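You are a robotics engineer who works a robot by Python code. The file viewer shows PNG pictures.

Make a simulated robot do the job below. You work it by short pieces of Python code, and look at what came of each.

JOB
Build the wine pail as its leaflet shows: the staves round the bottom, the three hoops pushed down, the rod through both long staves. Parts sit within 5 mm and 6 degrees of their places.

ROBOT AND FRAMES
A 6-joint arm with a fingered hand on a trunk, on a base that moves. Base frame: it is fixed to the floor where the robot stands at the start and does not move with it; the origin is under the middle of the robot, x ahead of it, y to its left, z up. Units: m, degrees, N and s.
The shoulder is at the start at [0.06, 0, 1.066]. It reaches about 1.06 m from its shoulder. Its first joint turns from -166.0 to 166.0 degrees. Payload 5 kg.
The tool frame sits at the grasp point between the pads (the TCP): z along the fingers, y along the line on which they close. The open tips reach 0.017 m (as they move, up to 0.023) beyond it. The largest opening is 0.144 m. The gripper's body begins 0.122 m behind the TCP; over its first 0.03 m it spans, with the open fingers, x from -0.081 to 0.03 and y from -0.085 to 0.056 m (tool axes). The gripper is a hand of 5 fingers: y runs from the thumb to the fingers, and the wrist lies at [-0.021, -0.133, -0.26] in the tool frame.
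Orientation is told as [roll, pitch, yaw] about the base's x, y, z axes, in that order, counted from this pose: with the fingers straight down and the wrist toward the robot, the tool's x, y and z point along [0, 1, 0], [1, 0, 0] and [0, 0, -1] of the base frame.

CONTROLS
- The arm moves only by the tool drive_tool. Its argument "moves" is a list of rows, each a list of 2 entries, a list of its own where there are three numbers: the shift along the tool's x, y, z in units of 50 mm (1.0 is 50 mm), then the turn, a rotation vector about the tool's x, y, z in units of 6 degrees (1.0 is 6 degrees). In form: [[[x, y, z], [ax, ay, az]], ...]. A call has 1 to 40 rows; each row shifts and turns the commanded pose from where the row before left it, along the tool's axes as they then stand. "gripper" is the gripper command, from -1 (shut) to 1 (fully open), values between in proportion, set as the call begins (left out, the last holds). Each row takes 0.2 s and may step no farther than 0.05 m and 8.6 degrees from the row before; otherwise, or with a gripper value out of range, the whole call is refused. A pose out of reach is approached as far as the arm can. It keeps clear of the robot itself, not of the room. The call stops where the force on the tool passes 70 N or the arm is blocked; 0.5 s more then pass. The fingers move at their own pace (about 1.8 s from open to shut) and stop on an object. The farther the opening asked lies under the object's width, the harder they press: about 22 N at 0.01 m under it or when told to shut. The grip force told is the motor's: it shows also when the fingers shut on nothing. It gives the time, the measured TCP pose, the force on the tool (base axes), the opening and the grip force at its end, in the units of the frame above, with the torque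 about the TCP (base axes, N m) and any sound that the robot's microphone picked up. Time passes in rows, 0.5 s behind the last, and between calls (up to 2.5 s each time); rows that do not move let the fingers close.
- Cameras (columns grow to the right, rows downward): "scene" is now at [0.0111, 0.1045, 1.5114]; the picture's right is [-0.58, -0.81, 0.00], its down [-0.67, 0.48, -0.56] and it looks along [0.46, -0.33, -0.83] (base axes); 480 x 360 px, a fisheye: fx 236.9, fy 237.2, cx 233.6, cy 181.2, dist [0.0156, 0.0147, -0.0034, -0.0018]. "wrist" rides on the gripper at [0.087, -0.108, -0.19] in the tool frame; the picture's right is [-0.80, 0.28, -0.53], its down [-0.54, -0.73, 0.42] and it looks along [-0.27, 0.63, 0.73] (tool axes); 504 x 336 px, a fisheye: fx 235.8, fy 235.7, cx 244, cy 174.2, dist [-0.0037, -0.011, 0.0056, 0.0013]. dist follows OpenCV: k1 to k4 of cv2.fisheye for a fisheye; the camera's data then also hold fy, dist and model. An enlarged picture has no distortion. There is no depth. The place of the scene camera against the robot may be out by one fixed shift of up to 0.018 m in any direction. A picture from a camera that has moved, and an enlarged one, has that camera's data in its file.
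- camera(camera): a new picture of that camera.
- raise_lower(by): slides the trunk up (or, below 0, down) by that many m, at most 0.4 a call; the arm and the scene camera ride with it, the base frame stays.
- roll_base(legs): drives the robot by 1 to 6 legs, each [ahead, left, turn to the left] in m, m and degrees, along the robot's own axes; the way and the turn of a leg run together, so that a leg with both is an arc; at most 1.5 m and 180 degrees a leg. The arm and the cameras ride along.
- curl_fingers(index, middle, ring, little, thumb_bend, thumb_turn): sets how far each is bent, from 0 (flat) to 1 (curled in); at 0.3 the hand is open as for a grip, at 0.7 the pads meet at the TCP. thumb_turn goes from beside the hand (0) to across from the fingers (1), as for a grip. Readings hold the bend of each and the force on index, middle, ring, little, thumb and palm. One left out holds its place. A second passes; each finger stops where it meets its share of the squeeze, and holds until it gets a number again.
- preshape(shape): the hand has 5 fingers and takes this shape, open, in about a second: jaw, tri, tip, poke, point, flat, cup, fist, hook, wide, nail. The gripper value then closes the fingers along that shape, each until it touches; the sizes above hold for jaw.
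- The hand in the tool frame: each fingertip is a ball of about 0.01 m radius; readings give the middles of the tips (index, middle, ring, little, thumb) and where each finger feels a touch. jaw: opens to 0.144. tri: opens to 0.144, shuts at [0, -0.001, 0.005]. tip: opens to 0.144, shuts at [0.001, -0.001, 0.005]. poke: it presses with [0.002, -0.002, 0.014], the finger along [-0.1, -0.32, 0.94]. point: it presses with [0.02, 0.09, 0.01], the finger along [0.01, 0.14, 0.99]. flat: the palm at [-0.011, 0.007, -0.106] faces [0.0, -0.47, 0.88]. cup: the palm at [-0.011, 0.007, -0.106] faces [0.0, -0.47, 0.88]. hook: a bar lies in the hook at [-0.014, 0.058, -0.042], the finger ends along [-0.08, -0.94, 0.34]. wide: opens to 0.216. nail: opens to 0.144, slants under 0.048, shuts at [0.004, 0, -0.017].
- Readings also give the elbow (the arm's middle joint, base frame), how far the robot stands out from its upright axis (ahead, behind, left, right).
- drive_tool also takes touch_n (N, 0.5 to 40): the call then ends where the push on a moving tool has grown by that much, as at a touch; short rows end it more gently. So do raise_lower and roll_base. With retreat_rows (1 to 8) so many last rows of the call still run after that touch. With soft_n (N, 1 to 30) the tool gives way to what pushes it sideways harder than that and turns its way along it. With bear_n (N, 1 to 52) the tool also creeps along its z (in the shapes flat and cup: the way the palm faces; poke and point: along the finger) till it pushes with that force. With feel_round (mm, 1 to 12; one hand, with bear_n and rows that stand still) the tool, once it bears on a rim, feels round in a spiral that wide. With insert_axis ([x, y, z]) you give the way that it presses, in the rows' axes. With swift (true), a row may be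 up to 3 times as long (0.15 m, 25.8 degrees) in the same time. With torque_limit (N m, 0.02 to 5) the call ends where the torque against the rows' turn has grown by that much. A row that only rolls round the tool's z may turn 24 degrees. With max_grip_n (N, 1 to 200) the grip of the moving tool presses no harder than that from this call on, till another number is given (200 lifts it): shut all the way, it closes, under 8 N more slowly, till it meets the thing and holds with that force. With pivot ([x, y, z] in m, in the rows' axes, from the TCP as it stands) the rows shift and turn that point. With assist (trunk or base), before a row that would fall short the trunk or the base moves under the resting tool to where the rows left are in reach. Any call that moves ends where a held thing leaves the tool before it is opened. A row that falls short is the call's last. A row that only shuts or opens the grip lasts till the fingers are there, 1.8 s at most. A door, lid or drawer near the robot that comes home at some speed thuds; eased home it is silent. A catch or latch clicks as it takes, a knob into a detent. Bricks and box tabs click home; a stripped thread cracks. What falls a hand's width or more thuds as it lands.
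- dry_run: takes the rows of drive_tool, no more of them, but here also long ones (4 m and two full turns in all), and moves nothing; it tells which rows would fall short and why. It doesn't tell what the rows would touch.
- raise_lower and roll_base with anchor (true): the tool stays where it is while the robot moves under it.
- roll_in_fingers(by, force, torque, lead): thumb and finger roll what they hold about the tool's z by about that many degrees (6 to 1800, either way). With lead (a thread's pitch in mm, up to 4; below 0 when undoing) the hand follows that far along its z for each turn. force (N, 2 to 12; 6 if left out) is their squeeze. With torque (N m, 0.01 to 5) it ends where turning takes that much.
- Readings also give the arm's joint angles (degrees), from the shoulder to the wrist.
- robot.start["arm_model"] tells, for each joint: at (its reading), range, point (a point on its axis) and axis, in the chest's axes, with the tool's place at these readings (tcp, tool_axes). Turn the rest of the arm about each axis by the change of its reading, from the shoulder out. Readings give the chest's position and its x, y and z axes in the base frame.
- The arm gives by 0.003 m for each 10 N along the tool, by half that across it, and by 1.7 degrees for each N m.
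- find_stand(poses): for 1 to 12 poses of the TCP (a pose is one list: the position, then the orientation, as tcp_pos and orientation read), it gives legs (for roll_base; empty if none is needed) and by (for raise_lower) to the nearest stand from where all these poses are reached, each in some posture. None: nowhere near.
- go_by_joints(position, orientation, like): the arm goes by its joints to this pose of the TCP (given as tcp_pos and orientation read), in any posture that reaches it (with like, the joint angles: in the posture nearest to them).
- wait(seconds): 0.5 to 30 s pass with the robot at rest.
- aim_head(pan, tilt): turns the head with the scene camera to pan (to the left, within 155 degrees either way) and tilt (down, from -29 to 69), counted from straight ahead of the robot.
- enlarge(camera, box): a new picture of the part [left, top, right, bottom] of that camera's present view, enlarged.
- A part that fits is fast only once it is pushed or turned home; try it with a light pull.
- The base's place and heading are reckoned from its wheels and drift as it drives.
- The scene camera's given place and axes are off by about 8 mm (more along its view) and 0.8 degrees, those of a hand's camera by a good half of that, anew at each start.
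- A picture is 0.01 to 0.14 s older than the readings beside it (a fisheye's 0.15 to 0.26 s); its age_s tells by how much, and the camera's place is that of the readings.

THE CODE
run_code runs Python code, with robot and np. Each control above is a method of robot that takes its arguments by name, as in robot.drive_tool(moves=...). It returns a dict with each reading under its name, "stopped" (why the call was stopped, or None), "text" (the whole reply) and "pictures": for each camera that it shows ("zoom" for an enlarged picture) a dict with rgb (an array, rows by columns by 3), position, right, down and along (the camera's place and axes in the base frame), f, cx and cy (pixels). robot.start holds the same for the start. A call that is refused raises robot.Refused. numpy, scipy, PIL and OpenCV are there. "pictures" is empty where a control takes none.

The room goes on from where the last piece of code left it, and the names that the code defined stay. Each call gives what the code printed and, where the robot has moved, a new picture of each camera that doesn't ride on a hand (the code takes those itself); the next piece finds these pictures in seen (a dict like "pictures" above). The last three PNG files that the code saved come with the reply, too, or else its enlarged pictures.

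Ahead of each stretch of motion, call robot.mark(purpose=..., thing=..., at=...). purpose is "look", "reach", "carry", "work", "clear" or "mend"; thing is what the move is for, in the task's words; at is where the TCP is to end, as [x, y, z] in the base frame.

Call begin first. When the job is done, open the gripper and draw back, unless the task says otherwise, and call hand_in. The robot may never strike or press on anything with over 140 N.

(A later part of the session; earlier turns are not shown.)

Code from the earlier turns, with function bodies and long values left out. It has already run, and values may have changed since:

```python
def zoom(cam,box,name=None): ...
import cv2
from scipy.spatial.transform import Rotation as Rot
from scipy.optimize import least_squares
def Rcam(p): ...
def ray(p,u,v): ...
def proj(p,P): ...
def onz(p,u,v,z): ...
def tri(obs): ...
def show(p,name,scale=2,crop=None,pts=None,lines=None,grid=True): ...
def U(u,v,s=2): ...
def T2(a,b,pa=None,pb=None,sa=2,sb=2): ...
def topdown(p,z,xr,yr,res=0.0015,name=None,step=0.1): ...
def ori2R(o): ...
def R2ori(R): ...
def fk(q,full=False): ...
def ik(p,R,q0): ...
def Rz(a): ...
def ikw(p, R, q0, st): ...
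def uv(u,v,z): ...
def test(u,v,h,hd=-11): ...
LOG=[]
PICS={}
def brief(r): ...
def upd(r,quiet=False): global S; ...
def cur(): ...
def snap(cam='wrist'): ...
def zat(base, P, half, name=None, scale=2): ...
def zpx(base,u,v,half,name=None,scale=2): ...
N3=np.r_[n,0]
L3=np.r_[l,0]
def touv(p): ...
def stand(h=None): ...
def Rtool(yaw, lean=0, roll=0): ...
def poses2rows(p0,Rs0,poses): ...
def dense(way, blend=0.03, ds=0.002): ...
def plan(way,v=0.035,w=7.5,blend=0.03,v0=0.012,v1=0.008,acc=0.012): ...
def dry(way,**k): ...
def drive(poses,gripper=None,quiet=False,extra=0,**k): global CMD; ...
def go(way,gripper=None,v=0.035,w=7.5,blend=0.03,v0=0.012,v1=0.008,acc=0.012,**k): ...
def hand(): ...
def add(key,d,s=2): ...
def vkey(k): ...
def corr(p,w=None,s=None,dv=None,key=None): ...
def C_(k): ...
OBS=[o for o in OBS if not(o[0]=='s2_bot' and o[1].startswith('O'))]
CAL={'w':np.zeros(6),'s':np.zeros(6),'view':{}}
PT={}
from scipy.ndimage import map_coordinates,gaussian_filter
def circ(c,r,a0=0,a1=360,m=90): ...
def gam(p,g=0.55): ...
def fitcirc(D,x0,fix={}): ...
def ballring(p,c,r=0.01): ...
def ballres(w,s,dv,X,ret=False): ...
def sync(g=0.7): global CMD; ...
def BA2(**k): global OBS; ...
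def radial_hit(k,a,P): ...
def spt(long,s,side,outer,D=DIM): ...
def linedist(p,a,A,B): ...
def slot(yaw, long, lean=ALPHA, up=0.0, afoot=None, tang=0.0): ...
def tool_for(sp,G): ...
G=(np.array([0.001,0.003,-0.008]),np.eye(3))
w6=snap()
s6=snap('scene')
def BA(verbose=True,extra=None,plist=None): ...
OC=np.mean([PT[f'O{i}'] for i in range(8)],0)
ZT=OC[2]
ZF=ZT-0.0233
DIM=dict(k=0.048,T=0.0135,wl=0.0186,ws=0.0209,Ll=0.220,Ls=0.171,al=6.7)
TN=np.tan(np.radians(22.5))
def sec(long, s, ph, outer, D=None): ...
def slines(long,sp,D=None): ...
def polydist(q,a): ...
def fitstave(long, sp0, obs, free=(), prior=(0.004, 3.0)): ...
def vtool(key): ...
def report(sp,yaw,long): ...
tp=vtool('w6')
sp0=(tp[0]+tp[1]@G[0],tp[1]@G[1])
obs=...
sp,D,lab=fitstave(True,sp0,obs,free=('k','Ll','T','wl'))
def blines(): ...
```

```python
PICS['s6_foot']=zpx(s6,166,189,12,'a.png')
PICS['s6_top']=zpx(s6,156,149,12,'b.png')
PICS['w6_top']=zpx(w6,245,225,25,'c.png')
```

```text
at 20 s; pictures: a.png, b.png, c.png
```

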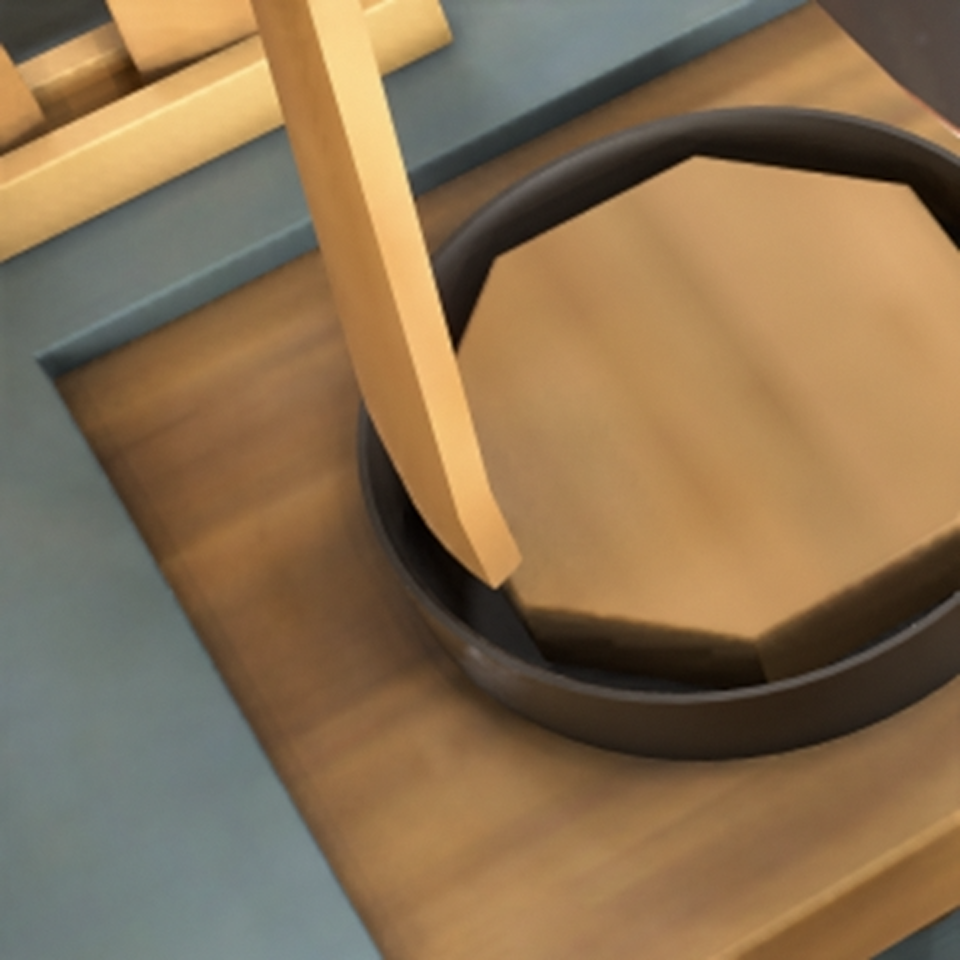

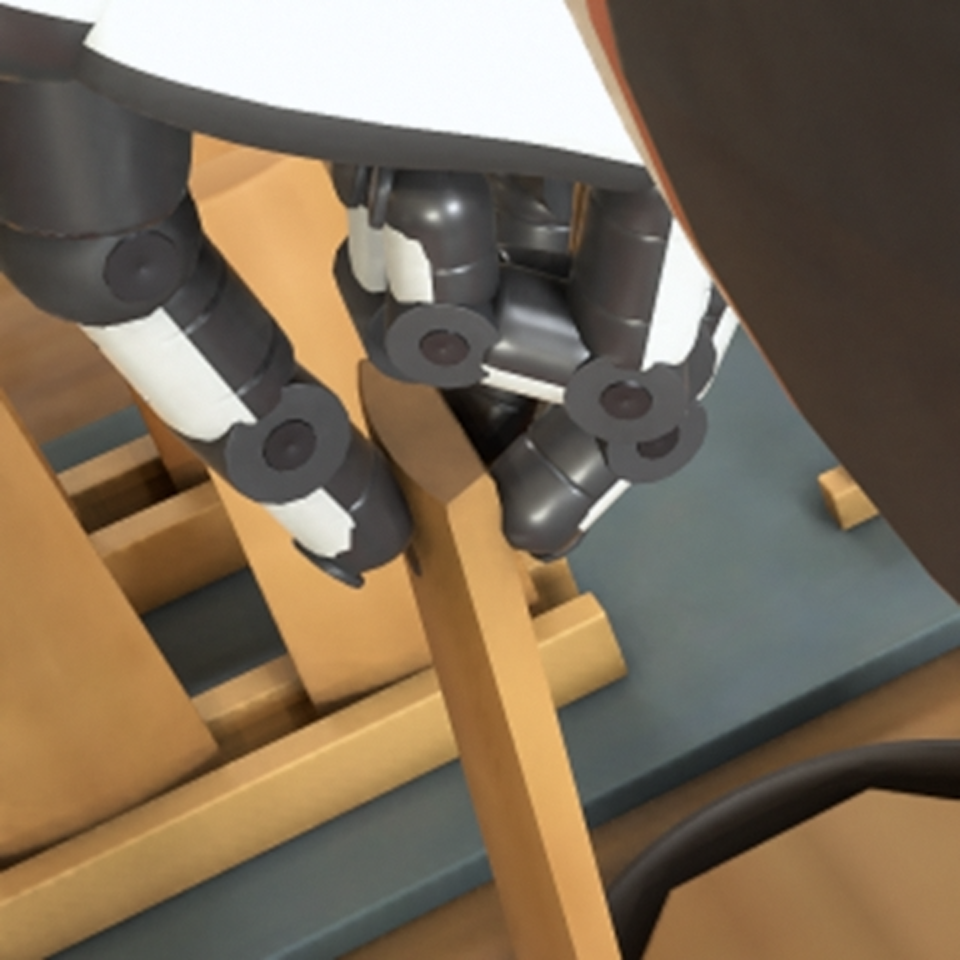

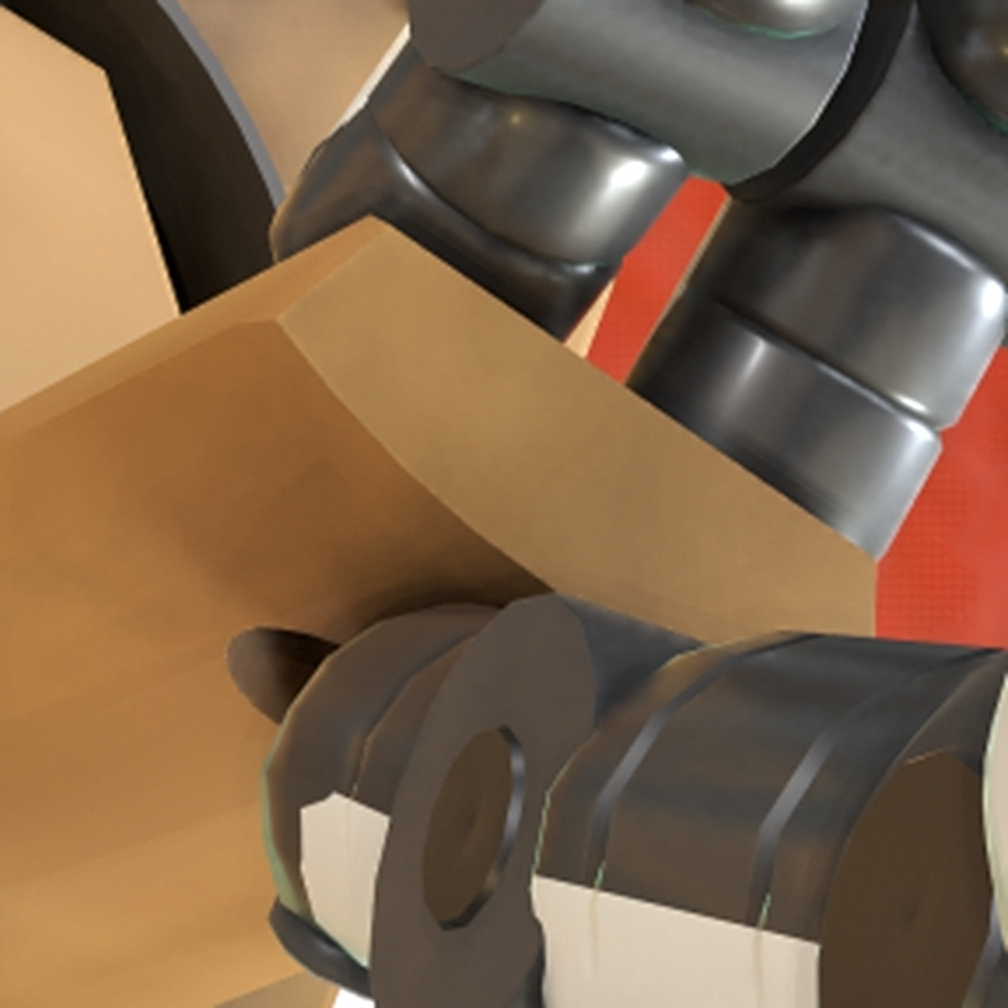

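```python
DIM=dict(a0=0.0676,c=0.026,al=7.0,T=0.0145,g=0.0005,Hl=0.219,Hs=0.170,ch=0.0012)
def sec(long,h,ph,outer,D=None,top=False):
    # stave frame: origin foot's inner middle; x left, y inward, z down (upright as in the pail)
    D=D or DIM;a=D['a0']-max(0,h-D['c'])*np.tan(np.radians(D['al']))
    if not outer:return np.array([ph*(a*TN-D['g']),D['a0']-a,-h])
    Rr=a+D['T']-(D['ch'] if top else 0);th=(np.radians(22.5)-D['g']/Rr)*ph
    return np.array([Rr*np.sin(th),D['a0']-Rr*np.cos(th),-h])
def HH(long,D=None):D=D or DIM;return D['Hl'] if long else D['Hs']
def slines(long,sp,D=None):
    D=D or DIM;H=HH(long,D);ph=np.linspace(-1,1,9);out=[]
    for h in (0,H):
        t=h>0
        out.append([sec(long,h,1,0,D),sec(long,h,-1,0,D)]+[sec(long,h,x,1,D,t) for x in ph]+[sec(long,h,1,0,D)])
    for sd_ in (1,-1):
        for o in (0,1):out.append([sec(long,h,sd_,o,D) for h in (0,D['c'],H)])
    return [sp[0]+np.array(x)@sp[1].T for x in out]
def stave_res(long,sp,D,obs,cams):
    H=HH(long,D);r=[];lab=[]
    W=lambda pts:sp[0]+np.array(pts)@sp[1].T
    for k,ft,pts in obs:
        p=cams[k];sd_=1 if ft[1] in 'lL' else -1;o=ft[1] in 'LR';h={'t':H,'f':0,'k':D['c']}.get(ft[0]);t=ft[0]=='t'
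        if ft[0]=='e':
            q=proj(p,W([sec(long,h_,sd_,o,D) for h_ in (0,D['c'],H)]));e=[polydist(q,np.array(U(*a))) for a in pts]
        elif ft[1]=='a':
            q=proj(p,W([sec(long,h,x_,1,D,t) for x_ in np.linspace(-1,1,13)]));e=[polydist(q,np.array(U(*a))) for a in pts]
        elif ft[1]=='i':
            q=proj(p,W([sec(long,h,x_,0,D) for x_ in (-1,1)]));e=[polydist(q,np.array(U(*a))) for a in pts]
        else: e=list(proj(p,W([sec(long,h,sd_,o,D,t)]))[0]-U(*pts))
        sc=max(1,p['f']/1300)
        r+=[x/sc for x in e];lab.append((k,ft,np.round(e,1)))
    return r,lab
def fitstaves(items,free=(),prior=(0.02,5.0)):
    cams={k:C_(k) for it in items for k,_,_ in it[2]};m=len(items)
    def unpack(x):
        D=dict(DIM);D.update({nme:x[6*m+i] for i,nme in enumerate(free)})
        return [(it[1][0]+x[6*j:6*j+3],it[1][1]@Rot.from_rotvec(x[6*j+3:6*j+6]).as_matrix()) for j,it in enumerate(items)],D
    def f(x,ret=False):
        sps,D=unpack(x);r=[];lab=[]
        for j,it in enumerate(items):
            a,b=stave_res(it[0],sps[j],D,it[2],cams);r+=a+list(x[6*j:6*j+3]/prior[0])+list(np.degrees(x[6*j+3:6*j+6])/prior[1]);lab+=b
        return lab if ret else np.array(r)
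    s=least_squares(f,np.r_[np.zeros(6*m),[DIM[q] for q in free]],x_scale='jac',loss='soft_l1',f_scale=1.5)
    sps,D=unpack(s.x);sd=np.sqrt(np.abs(np.diag(np.linalg.pinv(s.jac.T@s.jac))))
    return sps,D,f(s.x,True),sd
def slot(yaw,up=0.0,a=None,tang=0.0,lean=0.0):
    Rh=Rtool(yaw+OYAW);a=DIM['a0'] if a is None else a
    return np.r_[OC[:2],ZF+up]-Rh[:,1]*a+Rh[:,0]*tang,Rtool(yaw+OYAW,lean)
OYAW=-0.25
def report(sp,yaw,long):
    Rh=Rtool(yaw+OYAW);o=np.r_[OC[:2],ZF];d=Rh.T@(sp[0]-o);dt=Rh.T@(sp[0]+sp[1]@sec(long,HH(long),0,0)-o)
    e=np.degrees(Rot.from_matrix(Rh.T@sp[1]).as_rotvec())
    print('foot: tang %.1f a %.1f up %.1f | top: tang %.1f a %.1f up %.1f | lean %.1f roll %.1f twist %.1f'%(d[0]*1e3,-d[1]*1e3,-d[2]*1e3,dt[0]*1e3,-dt[1]*1e3,-dt[2]*1e3,*e))
oh=[('w6_top','tl',(371,215)),('w6_top','tL',(277,320)),('w6_top','tr',(877,563)),('w6_top','ta',[(345,405),(410,472),(480,540),(545,590)]),('w6_top','el',[(180,315),(0,412)]),('w6_top','eL',[(100,392),(0,445)]),
('w6_st','el',[(500,344),(330,434)]),('w6_st','eR',[(600,585),(690,551),(520,616)]),
('w6_foot','kl',(270,367)),('w6_foot','el',[(500,247),(800,88),(230,392)]),('w6_foot','fL',(193,422)),('w6_foot','fa',[(255,500),(340,572),(450,636),(560,676),(650,692)]),('w6_foot','kR',(735,689)),('w6_foot','eR',[(860,640),(990,591)]),
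('s6_foot','fR',(496,589)),('s6_foot','fr',(522,561)),('s6_foot','er',[(497,500),(456,352),(411,190),(383,75)]),('s6_foot','eR',[(455,490),(420,385),(360,190),(320,60)]),('s6_foot','fa',[(440,538),(470,570)]),
('s6_top','tR',(447,504)),('s6_top','tr',(490,470)),('s6_top','tL',(362,361))]
orack=[('w3_B1','tl',(567,254)),('w3_B1','tr',(823,410)),('w3_B1','tR',(826,491)),('w3_B1','tL',(514,303)),('w3_B1','eR',[(280,867),(450,753),(640,628)]),('w3_B1','ta',[(600,387),(700,452)]),
('w3_foot','eR',[(718,323),(830,243),(950,155)]),('w2_B1','tL',(684,356)),('w2_B1','tl',(718,360)),('w2_B1','tr',(839,455)),('w2_B1','eL',[(613,885),(645,630)]),('w2_B1','er',[(817,640),(790,835)]),
('w4_g','tl',(615,256)),('w4_g','tL',(577,303)),('w4_g','tr',(848,405)),('w4_g','tR',(848,475)),('w4_g','el',[(440,354),(160,507),(85,548)]),('w4_g','fL',(48,580)),('w4_g','kR',(336,706)),('w4_g','eR',[(440,662),(780,514)]),('w4_g','fa',[(230,694),(280,707)])]
oF1=[('w3_foot','tl',(531,539)),('w3_foot','tL',(490,592)),('w3_foot','tr',(759,638)),('w3_foot','tR',(757,716)),('w3_foot','el',[(400,575),(290,606)]),('w3_foot','eL',[(370,619),(280,640)]),('w3_foot','fL',(240,643)),('w3_foot','ta',[(560,652),(660,697)]),
('w2_B1','tL',(409,598)),('w2_B1','tl',(449,599)),('w2_B1','tr',(603,707)),('w2_B1','tR',(590,715)),('w2_rack','eL',[(321,630),(322,520)]),('w2_rack','eR',[(433,690),(434,580)]),('w2_rack','er',[(438,680),(440,580)]),('w1_rack','eL',[(270,395),(250,220)])]
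items=[(True,slot(-90,0.042),oh),(True,(uv(.927,.059,.831),Rtool(0)),orack),(False,(uv(.83,.06,.831),Rtool(0)),oF1)]
sps,D,lab,sd=fitstaves(items,free=('c','al','T','g','Hl','Hs','ch'))
print({k:round(float(v),4) for k,v in D.items()},sd[18:]);[print(x) for x in lab if np.abs(x[2]).max()>1.5];DIM.update(D)
report(sps[0],-90,True);print(sd[:6])
for sp in sps[1:]:print(touv(sp[0]),np.degrees(Rot.from_matrix(Rtool(0).T@sp[1]).as_rotvec()))
sp=sps[0];tp=vtool('w6');G=(tp[1].T@(sp[0]-tp[0]),tp[1].T@sp[1]);print('G',G[0],np.degrees(Rot.from_matrix(G[1]).as_rotvec()))
show(C_('w6_st'),'a.png',lines=slines(True,sp)+blines());show(C_('s6_foot'),'b.png',lines=slines(True,sp)+blines());show(C_('w4_g'),'c.png',lines=slines(True,sps[1]))
```

```text
{'a0': 0.0676, 'c': 0.0214, 'al': 7.171, 'T': 0.0144, 'g': -0.0007, 'Hl': 0.2123, 'Hs': 0.1672, 'ch': 0.0015} [0.0019 0.172  0.0002 0.0002 0.0009 0.0029 0.0002]
('w6_top', 'tL', array([-7.5, -6.5]))
('w6_top', 'tr', array([-0.5, -4.7]))
('w6_top', 'ta', array([ 2.1,  1.9, -1.2, -2.7]))
('w6_top', 'el', array([-2. , -1.4]))
('w6_top', 'eL', array([-1.8, -1.1]))
('w6_foot', 'kl', array([13.7, -4.8]))
('w6_foot', 'el', array([-1.2, -0.9,  3.5]))
('w6_foot', 'kR', array([-4.5,  2.7]))
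('s6_foot', 'er', array([1.6, 1.4, 1.2, 2.9]))
('s6_foot', 'eR', array([ 0. , -1.5, -2.1, -2.5]))
('s6_top', 'tR', array([ 1.7, -0.4]))
('s6_top', 'tr', array([-1.6,  0.9]))
('s6_top', 'tL', array([-0.3, -2.3]))
('w3_B1', 'tl', array([-2.3,  0.6]))
('w3_B1', 'tL', array([-1.9, -0.5]))
('w3_B1', 'ta', array([1.7, 0.3]))
('w3_foot', 'eR', array([ 0.5, -1.9, -5.5]))
('w2_B1', 'tL', array([ 2.2, -0.1]))
('w4_g', 'tL', array([-3.5, -1.1]))
('w4_g', 'fL', array([-0.9, -2. ]))
('w4_g', 'fa', array([ 2., -0.]))
('w3_foot', 'tL', array([-2.2, -2.7]))
('w3_foot', 'tR', array([ 0.6, -6.6]))
('w3_foot', 'el', array([-1.1, -1.7]))
('w3_foot', 'ta', array([1.6, 0.8]))
('w2_B1', 'tL', array([ 1.9, -0.3]))
('w2_B1', 'tR', array([0.4, 3.6]))
foot: tang -4.5 a 62.7 up 47.7 | top: tang -1.1 a 44.2 up 260.5 | lean -1.5 roll -1.2 twist 2.5
[0.0002 0.0002 0.0008 0.0027 0.0013 0.0042]
[0.9267 0.0587 0.836 ] [ 0.3513 -0.2242 -0.0402]
[0.8312 0.0597 0.833 ] [ 0.1009 -0.258   0.2741]
G [0.0014 0.0073 0.2039] [-8.0877 -1.0275  2.83  ]
at 20 s; pictures: a.png, b.png, c.png
```

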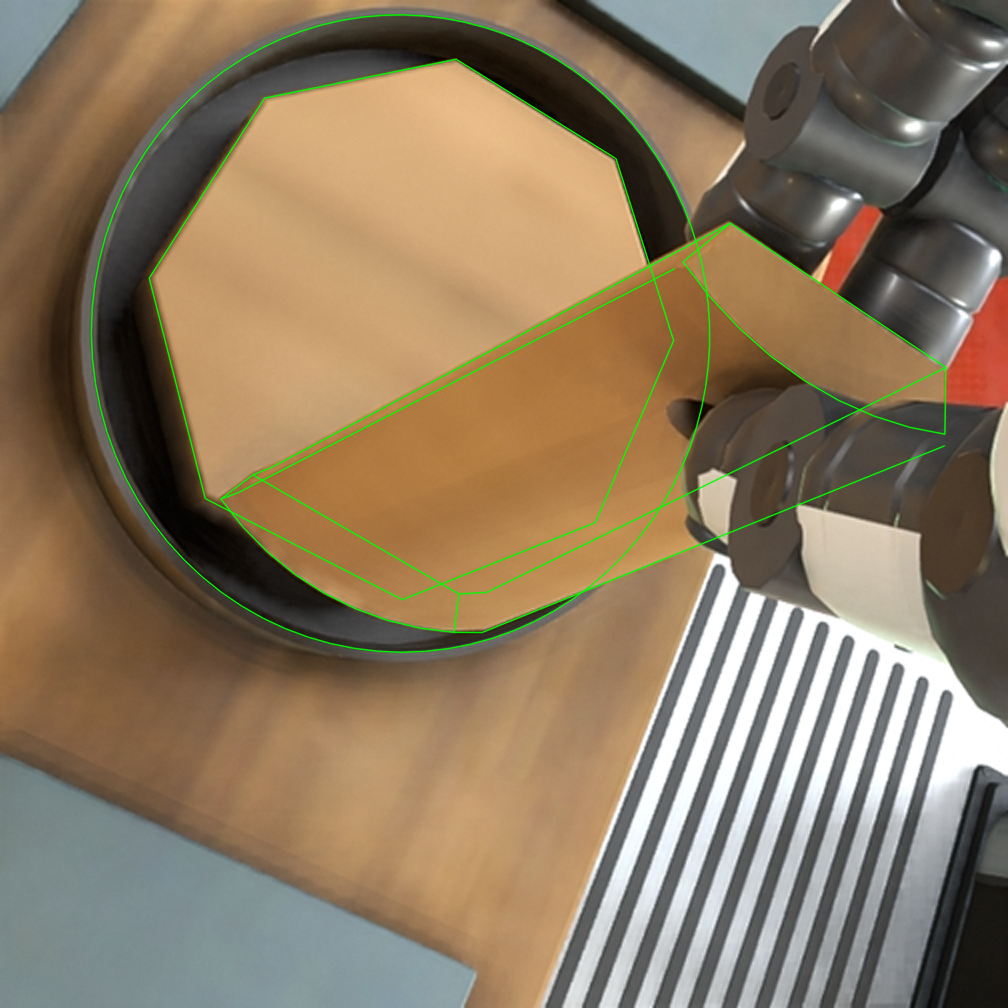

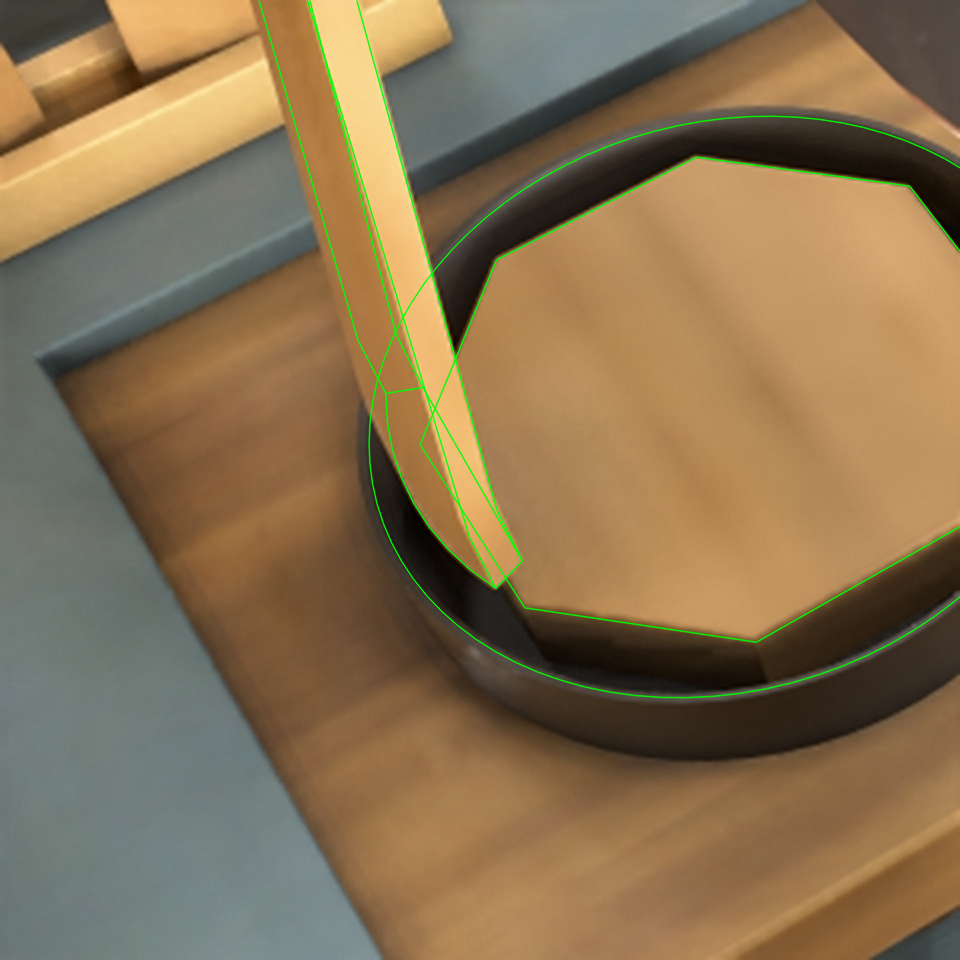

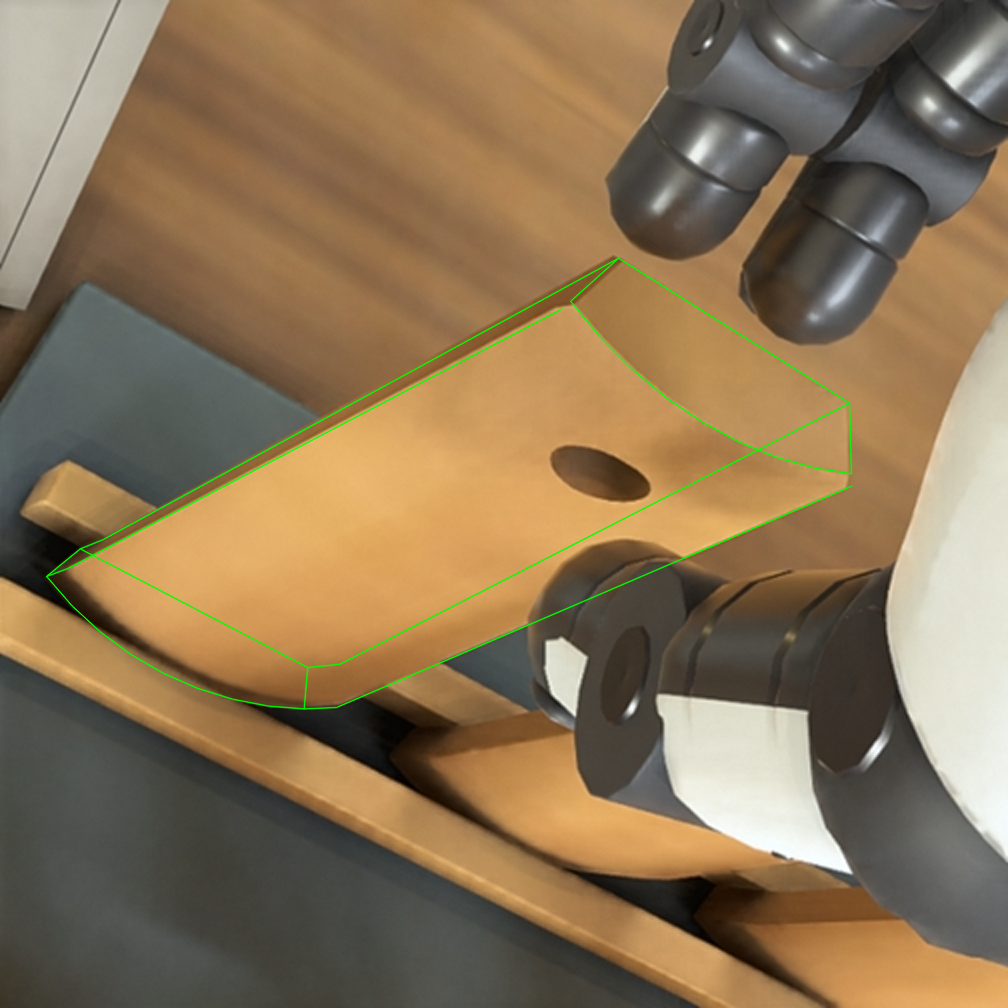

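```python
oh=[(k,'fl' if ft=='kl' else ft,p) for k,ft,p in oh];items[0]=(True,sps[0],oh)
sps,D,lab,sd=fitstaves(items,free=('c','al','T','g','Hl','Hs','ch'));DIM.update(D)
print({k:round(float(v),4) for k,v in D.items()})
sp=sps[0];report(sp,-90,True);G=(tp[1].T@(sp[0]-tp[0]),tp[1].T@sp[1])
CMD=[tp[0].copy(),tp[1].copy()]
AM_=0.0687
t1=tool_for(slot(-90,up=0.028,a=AM_),G)
r=go([t1],v=0.012,v0=0.006,v1=0.004,acc=0.004)
w7=snap();PICS['w7']=w7;s7=snap('scene');PICS['s7']=s7
PICS['w7_st']=zat(w7,cur()[0]+cur()[1][:,2]*0.07,62)
PICS['s7_st']=zpx(s7,172,180,30)
spx=(CMD[0]+CMD[1]@G[0],CMD[1]@G[1])
show(C_('w7_st'),'a.png',lines=slines(True,spx)+blines());show(C_('s7_st'),'b.png',lines=slines(True,spx)+blines())
```

```text
{'a0': 0.0676, 'c': 0.0272, 'al': 6.6646, 'T': 0.0148, 'g': 0.0002, 'Hl': 0.2139, 'Hs': 0.1687, 'ch': 0.0019}
foot: tang -4.5 a 61.9 up 46.0 | top: tang -1.2 a 44.1 up 260.3 | lean -1.1 roll -1.2 twist 3.0
{'stopped': None, 'clock': 20.7, 'tcp_pos': [0.6, -0.3196, 1.0605], 'orientation': [1.0, 7.7, -98.3], 'contact_force': [1.0, 0.2, -0.3], 'wrist_torque': [0.0, 0.02, -0.03], 'gripper_width': 0.007, 'finger_force': 13.8, 'joint angles': [-16.1, 1.3, 0.0, 113.0, -55.9, 88.3, 88.0], 'chest position': [0.095, -0.2405, 1.1166]}
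   touch : [[0.0131, 0.0043, 0.0066], [-0.0121, 0.0018, 0.0048], None, None, [-0.0004, -0.0107, 0.0037]]
   joints allow a turn about the tool's z of : [140.0, -70.0]
rows 4 uvz [ 0.6507 -0.197   1.0605] err mm [ 2.8309 -0.3362  1.4301] deg [ 0.0591  0.1981 -0.3164]
at 21 s; pictures: scene, a.png, b.png
```

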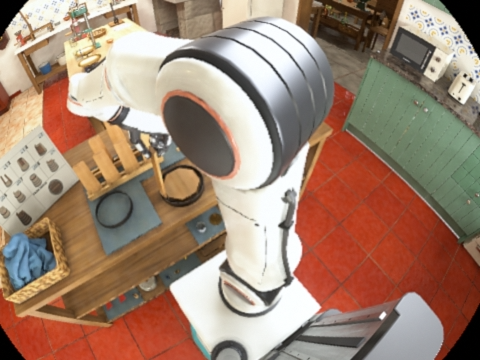

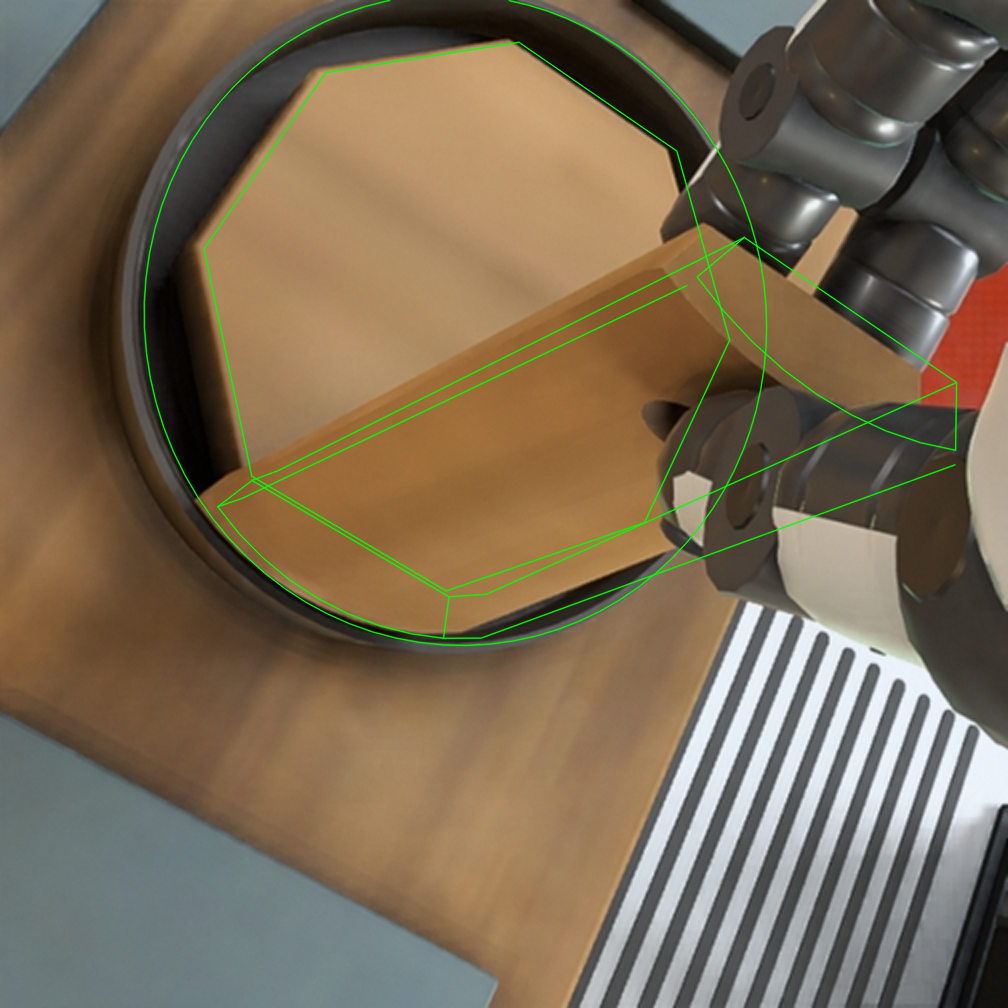

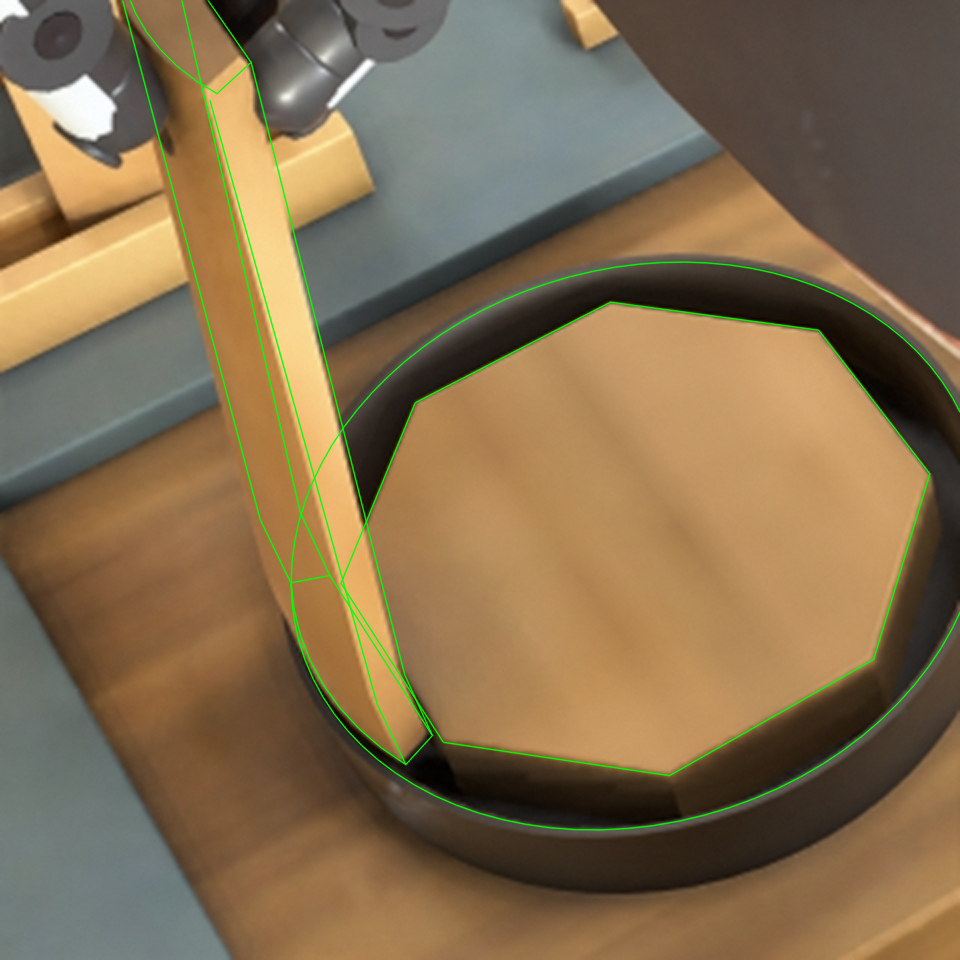

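```python
def prep(p):
    if 'lab' not in p:
        im=np.log(p['rgb'].astype(float)+12);p['lab']=np.stack([gaussian_filter(im[...,i],0.8) for i in range(3)],-1)
    return p['lab']
def edge_search(img,q,nr,R,sig=None):
    t=np.arange(-R,R+.01,0.25);pts=q[:,None,:]+t[None,:,None]*nr[:,None,:];tg=np.c_[-nr[:,1],nr[:,0]]
    pr=0
    for o in (-1.5,0,1.5):
        pp=pts+o*tg[:,None,:]
        pr=pr+np.stack([map_coordinates(img[...,c],[pp[...,1],pp[...,0]],order=1,mode='nearest') for c in range(3)],-1)/3
    g=np.linalg.norm(np.gradient(pr,0.25,axis=1),axis=-1)
    loc=np.zeros_like(g,bool);loc[:,1:-1]=(g[:,1:-1]>=g[:,2:])&(g[:,1:-1]>g[:,:-2])
    sc=np.where(loc,np.minimum(g,0.08+0.15*g)*np.exp(-0.5*(t/(sig or R*0.7))**2),0);i=sc.argmax(1);ii=np.arange(len(q))
    return t[i],np.where(sc[ii,i]>0,g[ii,i],0)
def autofit(model,x0,sig,views,Rs=(14,9,5,3,2),gmin=0.012,verbose=False):
    # model(x)-> list of (cam, points Nx3, tangent points Nx3, mask) per view
    x=np.array(x0,float)
    for R in Rs:
        data=[]
        for (cam,P,Tn,m),img in zip(model(x),views):
            q=proj(cam,P);d=proj(cam,Tn)-q;d/=np.linalg.norm(d,axis=1)[:,None];nr=np.c_[-d[:,1],d[:,0]]
            H,W=img.shape[:2];ok=m&(q[:,0]>3)&(q[:,1]>3)&(q[:,0]<W-4)&(q[:,1]<H-4)
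            t,g=edge_search(img,q,nr,R);ok&=g>gmin
            data.append((q+t[:,None]*nr,nr,ok))
        def f(x):
            r=[((proj(cam,P)-tq)*nr).sum(1)[ok]/1.5 for (cam,P,_,_),(tq,nr,ok) in zip(model(x),data)]
            return np.r_[np.concatenate(r),(x-x0)/sig]
        s=least_squares(f,x,x_scale=sig,loss='cauchy',f_scale=max(0.6,R/6),max_nfev=12);x=s.x
    r=s.fun[:-len(x)]*1.5
    if verbose:print('edge pts',len(r),'median |r| px %.2f'%np.median(np.abs(r)),'inliers %.2f'%(np.abs(r)<1.2).mean())
    return x,data
def inpoly(q,poly):
    poly=np.array(poly,np.float32);return np.array([cv2.pointPolygonTest(poly,(float(a),float(b)),False)>=0 for a,b in q])
def hullmask(cam,P,bodies,grow=4):
    q=proj(cam,P);m=np.ones(len(P),bool)
    for B in bodies:
        h=cv2.convexHull(proj(cam,B).astype(np.float32))
        m&=np.array([cv2.pointPolygonTest(h,(float(a),float(b)),True)<-grow for a,b in q])
    return m
def sph(c,r):
    d=np.array([[i,j,k] for i in(-1,0,1) for j in(-1,0,1) for k in(-1,0,1) if (i,j,k)!=(0,0,0)],float);return np.array(c)+r*d/np.linalg.norm(d,axis=1)[:,None]
def hand_bodies(tp,ty=-0.021,fy=0.012,fingers=True):
    B=[np.r_[sph([0,ty,0.004],0.011),sph([0,ty-0.018,-0.014],0.017),sph([0,-0.062,-0.045],0.019)],np.r_[sph([0,-0.062,-0.045],0.02),sph([0,-0.04,-0.12],0.035),sph([-0.03,0.02,-0.12],0.04)]]
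    if fingers:B+=[np.r_[sph([.012,fy,0.005],0.011),sph([-.012,fy,0.005],0.011),sph([.012,0.05,-0.03],0.016),sph([-.014,0.05,-0.03],0.016),sph([.012,0.04,-0.09],0.016),sph([-.05,0.04,-0.09],0.016),sph([-.05,0.0,-0.04],0.016)]]
    return [tp[0]+b@tp[1].T for b in B]
def stave_edges(long,feat):
    H=HH(long);P=[];T=[];c=DIM['c']
    def seg(fn,a,b,m):
        for t in np.linspace(a,b,m):P.append(fn(t));T.append(fn(t+(b-a)*1e-3))
    for ft in feat:
        sd_=1 if ft[1] in 'lL' else -1;o=ft[1] in 'LR';h=H if ft[0]=='t' else 0;t=ft[0]=='t'
        if ft[0]=='e':seg(lambda z:sec(long,z,sd_,o),c+0.002,H-0.006,26)
        elif ft[1]=='a':seg(lambda z:sec(long,h,z,1,top=t),-0.9,0.9,18 if not t else 8)
        elif ft[1]=='i':seg(lambda z:sec(long,h,z,0),-0.9,0.9,12)
        elif ft[0]=='b':  # end bevels: bl/br top, bL/bR foot
            hh=0 if o else H;seg(lambda z:sec(long,hh,sd_,0)*(1-z)+z*sec(long,hh,sd_,1,top=not o),0.15,0.8,5)
    return np.array(P),np.array(T)
def toolcam(p):
    q=corr(p);R=p['Rt'];q['position']=R.T@(q['position']-p['tcp'])
    for a in('right','down','along'):q[a]=R.T@q[a]
    return q
def Gx(G0,x,long):
    piv=sec(long,HH(long)-0.012,0,0);R=G0[1]@Rot.from_rotvec(x[3:]).as_matrix()
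    return G0[0]+G0[1]@piv+x[:3]-R@piv,R
def fit_inhand(key,long,G0,Rs=(16,10,6,3,2),feat=('el','eR','fa','ti','bl','br','bL')):
    cam=toolcam(PICS[key]);P0,T0=stave_edges(long,feat);hb=hand_bodies((np.zeros(3),np.eye(3)),fingers=False)
    m=hullmask(cam,G0[0]+P0@G0[1].T,hb)
    def model(x):
        g=Gx(G0,x,long);return [(cam,g[0]+P0@g[1].T,g[0]+T0@g[1].T,m)]
    x,data=autofit(model,np.zeros(6),np.r_[.003,.003,.002,np.radians([2,2,3])],[prep(PICS[key])],Rs,verbose=True)
    return Gx(G0,x,long)
def base_edges():
    P=[];T=[];Vx=[OC+OR*(np.cos(a)*N3+np.sin(a)*L3) for a in np.radians(22.5+OYAW+45*np.arange(9))]
    for a,b in zip(Vx[:-1],Vx[1:]):
        for t in np.linspace(.1,.9,9):P.append(a+(b-a)*t);T.append(a+(b-a)*(t+.01))
    return np.array(P),np.array(T)
OR=0.07265
def stave_body(long,sp):return np.concatenate(slines(long,sp))
PLACED={}
def fit_view(key,tp0,G=None,long=None,Rs=(12,8,5,3,2),sig=(0.0015,0.15)):
    # tool pose from the bottom's edges, starting at tp0
    p=PICS[key];ct=toolcam(p);P,T=base_edges()
    def tpx(x):return tp0[0]+x[:3],Rot.from_rotvec(x[3:]).as_matrix()@tp0[1]
    def cam(x):
        t=tpx(x);q=dict(ct);q['position']=t[0]+t[1]@ct['position']
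        for a in('right','down','along'):q[a]=t[1]@ct[a]
        return q
    bodies=hand_bodies(tp0)+[stave_body(lg,sp_) for lg,sp_ in PLACED.values()]
    if G is not None:bodies.append(stave_body(long,(tp0[0]+tp0[1]@G[0],tp0[1]@G[1])))
    m=hullmask(cam(np.zeros(6)),P,bodies,6)
    x,data=autofit(lambda x:[(cam(x),P,T,m)],np.zeros(6),np.r_[[sig[0]]*3,[np.radians(sig[1])]*3],[prep(p)],Rs,gmin=0.04,verbose=True)
    print('view shift mm',x[:3]*1000,'deg',np.degrees(x[3:]))
    return tpx(x),cam(x)
def blines():
    return [circ(np.r_[OC[:2],ZT-0.001],0.0848),np.array([OC+OR*(np.cos(a)*N3+np.sin(a)*L3) for a in np.radians(22.5+OYAW+45*np.arange(9))])]
G2=fit_inhand('w7_st',True,G)
tp,cam=fit_view('w7_st',tuple(CMD),G2,True)
sp=(tp[0]+tp[1]@G2[0],tp[1]@G2[1]);report(sp,-90,True)
show(cam,'a.png',lines=slines(True,sp)+blines())
```

```text
edge pts 81 median |r| px 0.09 inliers 0.99
edge pts 38 median |r| px 0.27 inliers 0.97
view shift mm [-0.3572  1.167   4.8442] deg [ 0.0038  0.0114 -0.0271]
foot: tang 2.8 a 71.2 up 32.6 | top: tang 2.8 a 49.8 up 246.6 | lean -0.1 roll -0.0 twist 0.1
at 21 s; pictures: a.png
```

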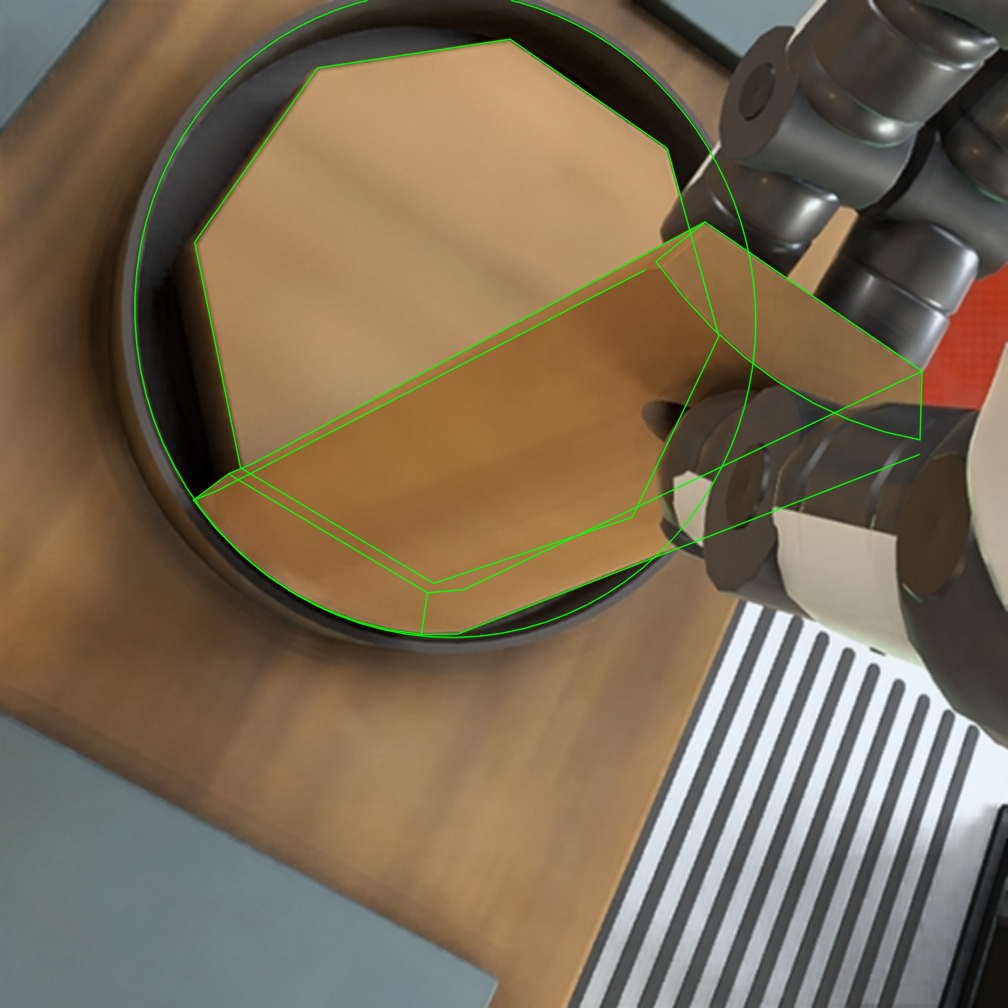

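```python
for k in ['w0_bot','w1','w2','w3','w4','w5','w6','w6_st','w7','w7_st']:
    p=PICS[k];R=p['Rt'];print(k,R.T@(p['position']-p['tcp']),np.degrees(Rot.from_matrix((R.T@Rcam(p))@(PICS['w1']['Rt'].T@Rcam(PICS['w1'])).T).as_rotvec()))
for k in ['s1','s2','s3','s6','s7']:print(k,PICS[k]['position'],PICS[k]['along'])
print(G2[0]-G[0],np.degrees(Rot.from_matrix(G[1].T@G2[1]).as_rotvec()))
for L in LOG:
    if 'joint angles' in L:
        p,R=fk(np.array(L['joint angles']));A=np.array(L['chest axes']);pw=np.array(L['chest position'])+A@p
        print(L['clock'],(pw-L['tcp_pos'])*1000,np.degrees(Rot.from_matrix(A@R@ori2R(L['orientation']).T).as_rotvec()))
```

```text
w0_bot [ 0.0866 -0.1071 -0.1892] [ 0.0123 -0.0838  0.0798]
w1 [ 0.0865 -0.1073 -0.1916] [0. 0. 0.]
w2 [ 0.0845 -0.1061 -0.1889] [ 0.0454 -0.0773  0.0466]
w3 [ 0.0862 -0.1072 -0.1891] [ 0.1324 -0.1989  0.0671]
w4 [ 0.0857 -0.1074 -0.1889] [ 0.0961 -0.1503 -0.0301]
w5 [ 0.0863 -0.1074 -0.1912] [0.0301 0.06   0.1316]
w6 [ 0.0876 -0.1088 -0.1926] [-0.0057 -0.0938  0.0872]
w6_st [ 0.0876 -0.1088 -0.1926] [-0.0057 -0.0938  0.0872]
w7 [ 0.0901 -0.1098 -0.1909] [-0.0041 -0.0751 -0.0307]
w7_st [ 0.0901 -0.1098 -0.1909] [-0.0041 -0.0751 -0.0307]
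s1 [ 0.1247 -0.1411  1.5114] [ 0.3826 -0.4145 -0.8257]
s2 [ 0.1252 -0.1413  1.559 ] [ 0.3825 -0.4144 -0.8259]
s3 [ 0.1274 -0.1403  1.5589] [ 0.3813 -0.4149 -0.8261]
s6 [ 0.1261 -0.1408  1.5627] [ 0.382  -0.4146 -0.8259]
s7 [ 0.126  -0.1409  1.5627] [ 0.382  -0.4146 -0.8259]
[ 0.0035 -0.0012  0.0005] [-0.0984 -0.0106  0.0473]
2.0 [ 99.8665 152.653   -0.12  ] [ 0.1011  0.0462 23.0412]
3.2 [100.8215 150.7498  -0.7533] [ 0.0001 -0.0203 23.0289]
4.1 [100.9003 150.8765  -0.4908] [-0.0221 -0.0711 22.9491]
6.5 [ 32.1656 197.2203  -0.3876] [-0.0683 -0.0764 23.0182]
10.5 [-110.2422  315.7534    2.2885] [-0.0176 -0.1226 22.9429]
11.9 [-111.3556  318.0412    3.6283] [ 0.0797 -0.1801 22.9486]
13.8 [-110.6557  320.1857    4.7721] [ 0.1232 -0.404  22.9541]
19.5 [ -7.7777 203.3941   2.0386] [-0.0215 -0.078  22.8833]
20.7 [ -8.5536 205.7342   1.219 ] [-0.026  -0.1675 22.9416]
at 21 s; pictures: none, as the robot has not moved
```

```python
ks=['w0_bot','w1','w2','w3','w4','w5','w6','w7']
MP=np.mean([PICS[k]['Rt'].T@(PICS[k]['position']-PICS[k]['tcp']) for k in ks],0)
MR=Rot.from_matrix([PICS[k]['Rt'].T@Rcam(PICS[k]) for k in ks]).mean().as_matrix();print(MP)
def mount():return MP+CAL['w'][:3],MR@Rot.from_rotvec(CAL['w'][3:]).as_matrix()
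def camat(p,tp):
    mp,mr=mount();q=dict(p);q['position']=tp[0]+tp[1]@mp;q['right'],q['down'],q['along']=(tp[1]@mr).T;return q
def toolcam(p):return camat(p,(np.zeros(3),np.eye(3)))
def tool_from_cam(c):
    mp,mr=mount();R=Rcam(c)@mr.T;return np.array(c['position'])-R@mp,R
def vtool(key):return tool_from_cam(C_(key))
def est(p):
    a=tool_from_cam(corr(p));return (a[0]+p['tcp'])/2,Rot.from_matrix([a[1],p['Rt']]).mean().as_matrix()
for k in ('w2_bot','w1_bot','w6_bot','s2_bot','s6_st'):
    cam=C_(k);P,T=base_edges()
    m=hullmask(cam,P,[stave_body(True,sps[0])],8) if '6' in k else np.ones(len(P),bool)
    def model(x):return [(cam,OC+(P-OC)*(1+x[2]/OR)+[x[0],x[1],0],OC+(T-OC)*(1+x[2]/OR)+[x[0],x[1],0],m)]
    x,_=autofit(model,np.zeros(3),np.ones(3)*.005,[prep(PICS[k])],(5,3,2),gmin=.04,verbose=True);print(k,x*1000)
t6=vtool('w6');G=(t6[1].T@(sps[0][0]-t6[0]),t6[1].T@sps[0][1]);print(G[0])
for k in('w6_st','w7_st'):
    G2=fit_inhand(k,True,G);print(k,G2[0]*1000,np.degrees(Rot.from_matrix(G2[1]).as_rotvec()))
print('t6',touv(t6[0]),'est6',touv(est(w6)[0]),'est7',touv(est(w7)[0]),'cmd',touv(CMD[0]))
tp,cam=fit_view('w7_st',est(w7),G2,True);print(touv(tp[0]))
report((tp[0]+tp[1]@G2[0],tp[1]@G2[1]),-90,True)
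```

```text
[ 0.0867 -0.1076 -0.1903]
edge pts 70 median |r| px 0.39 inliers 1.00
w2_bot [0.1284 0.2192 0.2054]
edge pts 68 median |r| px 0.33 inliers 1.00
w1_bot [-0.2102  0.3474  0.4072]
edge pts 40 median |r| px 0.21 inliers 0.93
w6_bot [ 0.1839 -0.2939 -0.5928]
edge pts 71 median |r| px 0.21 inliers 1.00
s2_bot [ 0.5988 -0.1643 -0.056 ]
edge pts 56 median |r| px 0.06 inliers 0.96
s6_st [ 0.5145 -0.2069  0.0245]
[0.0007 0.0092 0.208 ]
edge pts 81 median |r| px 0.17 inliers 0.99
w6_st [  1.5177   8.7878 207.3818] [-7.6277 -0.8808  3.4169]
edge pts 81 median |r| px 0.06 inliers 0.99
w7_st [  1.1455   8.9867 207.4077] [-7.6865 -0.9639  3.6673]
t6 [ 0.6472 -0.1991  1.08  ] est6 [ 0.6472 -0.1988  1.08  ] est7 [ 0.6524 -0.196   1.061 ] cmd [ 0.6478 -0.1972  1.0591]
edge pts 37 median |r| px 0.24 inliers 0.95
view shift mm [-0.287   1.5616  3.5257] deg [ 0.0002  0.0126 -0.0092]
[ 0.6518 -0.1945  1.0645]
foot: tang 3.1 a 70.9 up 31.5 | top: tang 3.7 a 49.0 up 245.4 | lean 0.0 roll -0.2 twist 0.5
at 21 s; pictures: none, as the robot has not moved
```

```python
def facing(cam,sp,long):
    # which edges of the stave are outlines or creases from this camera
    c=sp[1].T@(cam['position']-sp[0]);H=HH(long);f=[]
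    mid=sec(long,H/2,0,0);d=c-mid;al=np.radians(DIM['al'])
    inner=d@[0,np.cos(al),np.sin(al)]>0
    for s,(a,b) in ((1,'lL'),(-1,'rR')):
        e=c-sec(long,H/2,s,0);side=e@[s*np.cos(np.radians(22.5)),np.sin(np.radians(22.5)),0]>0
        outer=e@[s*np.sin(np.radians(22.5)),-np.cos(np.radians(22.5)),-np.tan(al)]>0
        if side or inner:f.append('e'+a)
        if side or outer:f.append('e'+b)
        if side:f.append('b'+b)
    f+=['ti','bl','br']
    f.append('fi' if inner else 'fa')
    return f
def fit_joint(wkey,skey,long,G,tp0,Rs=(12,8,5,3,2),sz=0.001,sfeat=None,sbodies=(),show_=True):
    pw=PICS[wkey];P,T=base_edges()
    tpx=lambda x:(tp0[0]+x[:3],Rot.from_rotvec(x[3:6]).as_matrix()@tp0[1])
    spx=lambda x:(lambda t:(t[0]+t[1]@G[0],t[1]@G[1]))(tpx(x))
    x0=np.zeros(10);sp0=spx(x0);others=[stave_body(lg,s_) for lg,s_ in PLACED.values()]
    bodies=hand_bodies(tp0)+others+[stave_body(long,sp0)]
    mw=hullmask(camat(pw,tp0),P,bodies,6);views=[prep(pw)]
    if skey:
        cs=corr(PICS[skey]);ms=hullmask(cs,P,bodies+list(sbodies),5);ft=sfeat or facing(cs,sp0,long);P0,T0=stave_edges(long,ft)
        m2=hullmask(cs,sp0[0]+P0@sp0[1].T,hand_bodies(tp0)+others+list(sbodies),2);views+=[prep(PICS[skey])]*2
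    def scam(x):
        q=dict(cs);q['position']=cs['position']+Rcam(cs)[:,:2]@x[7:9];return q
    def model(x):
        k=1+x[6]/OR;out=[(camat(pw,tpx(x)),OC+(P-OC)*k,OC+(T-OC)*k,mw)]
        if skey:
            s_=spx(x);k=1+x[9]/OR;out+=[(scam(x),OC+(P-OC)*k,OC+(T-OC)*k,ms),(scam(x),s_[0]+P0@s_[1].T,s_[0]+T0@s_[1].T,m2)]
        return out
    x,data=autofit(model,x0,np.r_[.002,.002,sz,np.radians([.15]*3),.001,.001,.001,.0005],views,Rs,gmin=0.02,verbose=True)
    print('shift uvz mm',touv(x[:3])*1000,'deg',np.degrees(x[3:6]),'bias',x[6:]*1000)
    tp=tpx(x);sp=spx(x)
    if show_:
        show(camat(pw,tp),'a.png',lines=slines(long,sp)+blines())
        if skey:show(scam(x),'b.png',lines=slines(long,sp)+blines())
    return tp,sp
tp,sp=fit_joint('w7_st',None,True,G2,est(w7));report(sp,-90,True)
tp,sp=fit_joint('w7_st','s7_st',True,G2,est(w7));report(sp,-90,True)
```

```text
edge pts 37 median |r| px 0.24 inliers 0.95
shift uvz mm [-1.3162  0.3348  0.0592] deg [-0.0003  0.013  -0.0065] bias [-0.6236  0.      0.      0.    ]
foot: tang 2.4 a 69.8 up 28.0 | top: tang 3.0 a 47.9 up 241.9 | lean 0.0 roll -0.2 twist 0.5
edge pts 166 median |r| px 0.23 inliers 0.98
shift uvz mm [-2.0441 -0.5273 -1.5192] deg [ 0.106  -0.0366  0.0228] bias [-1.1398  0.0071  0.1187  0.0038]
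foot: tang 1.7 a 69.3 up 26.5 | top: tang 2.3 a 47.0 up 240.4 | lean 0.1 roll -0.2 twist 0.5
at 21 s; pictures: a.png, b.png
```

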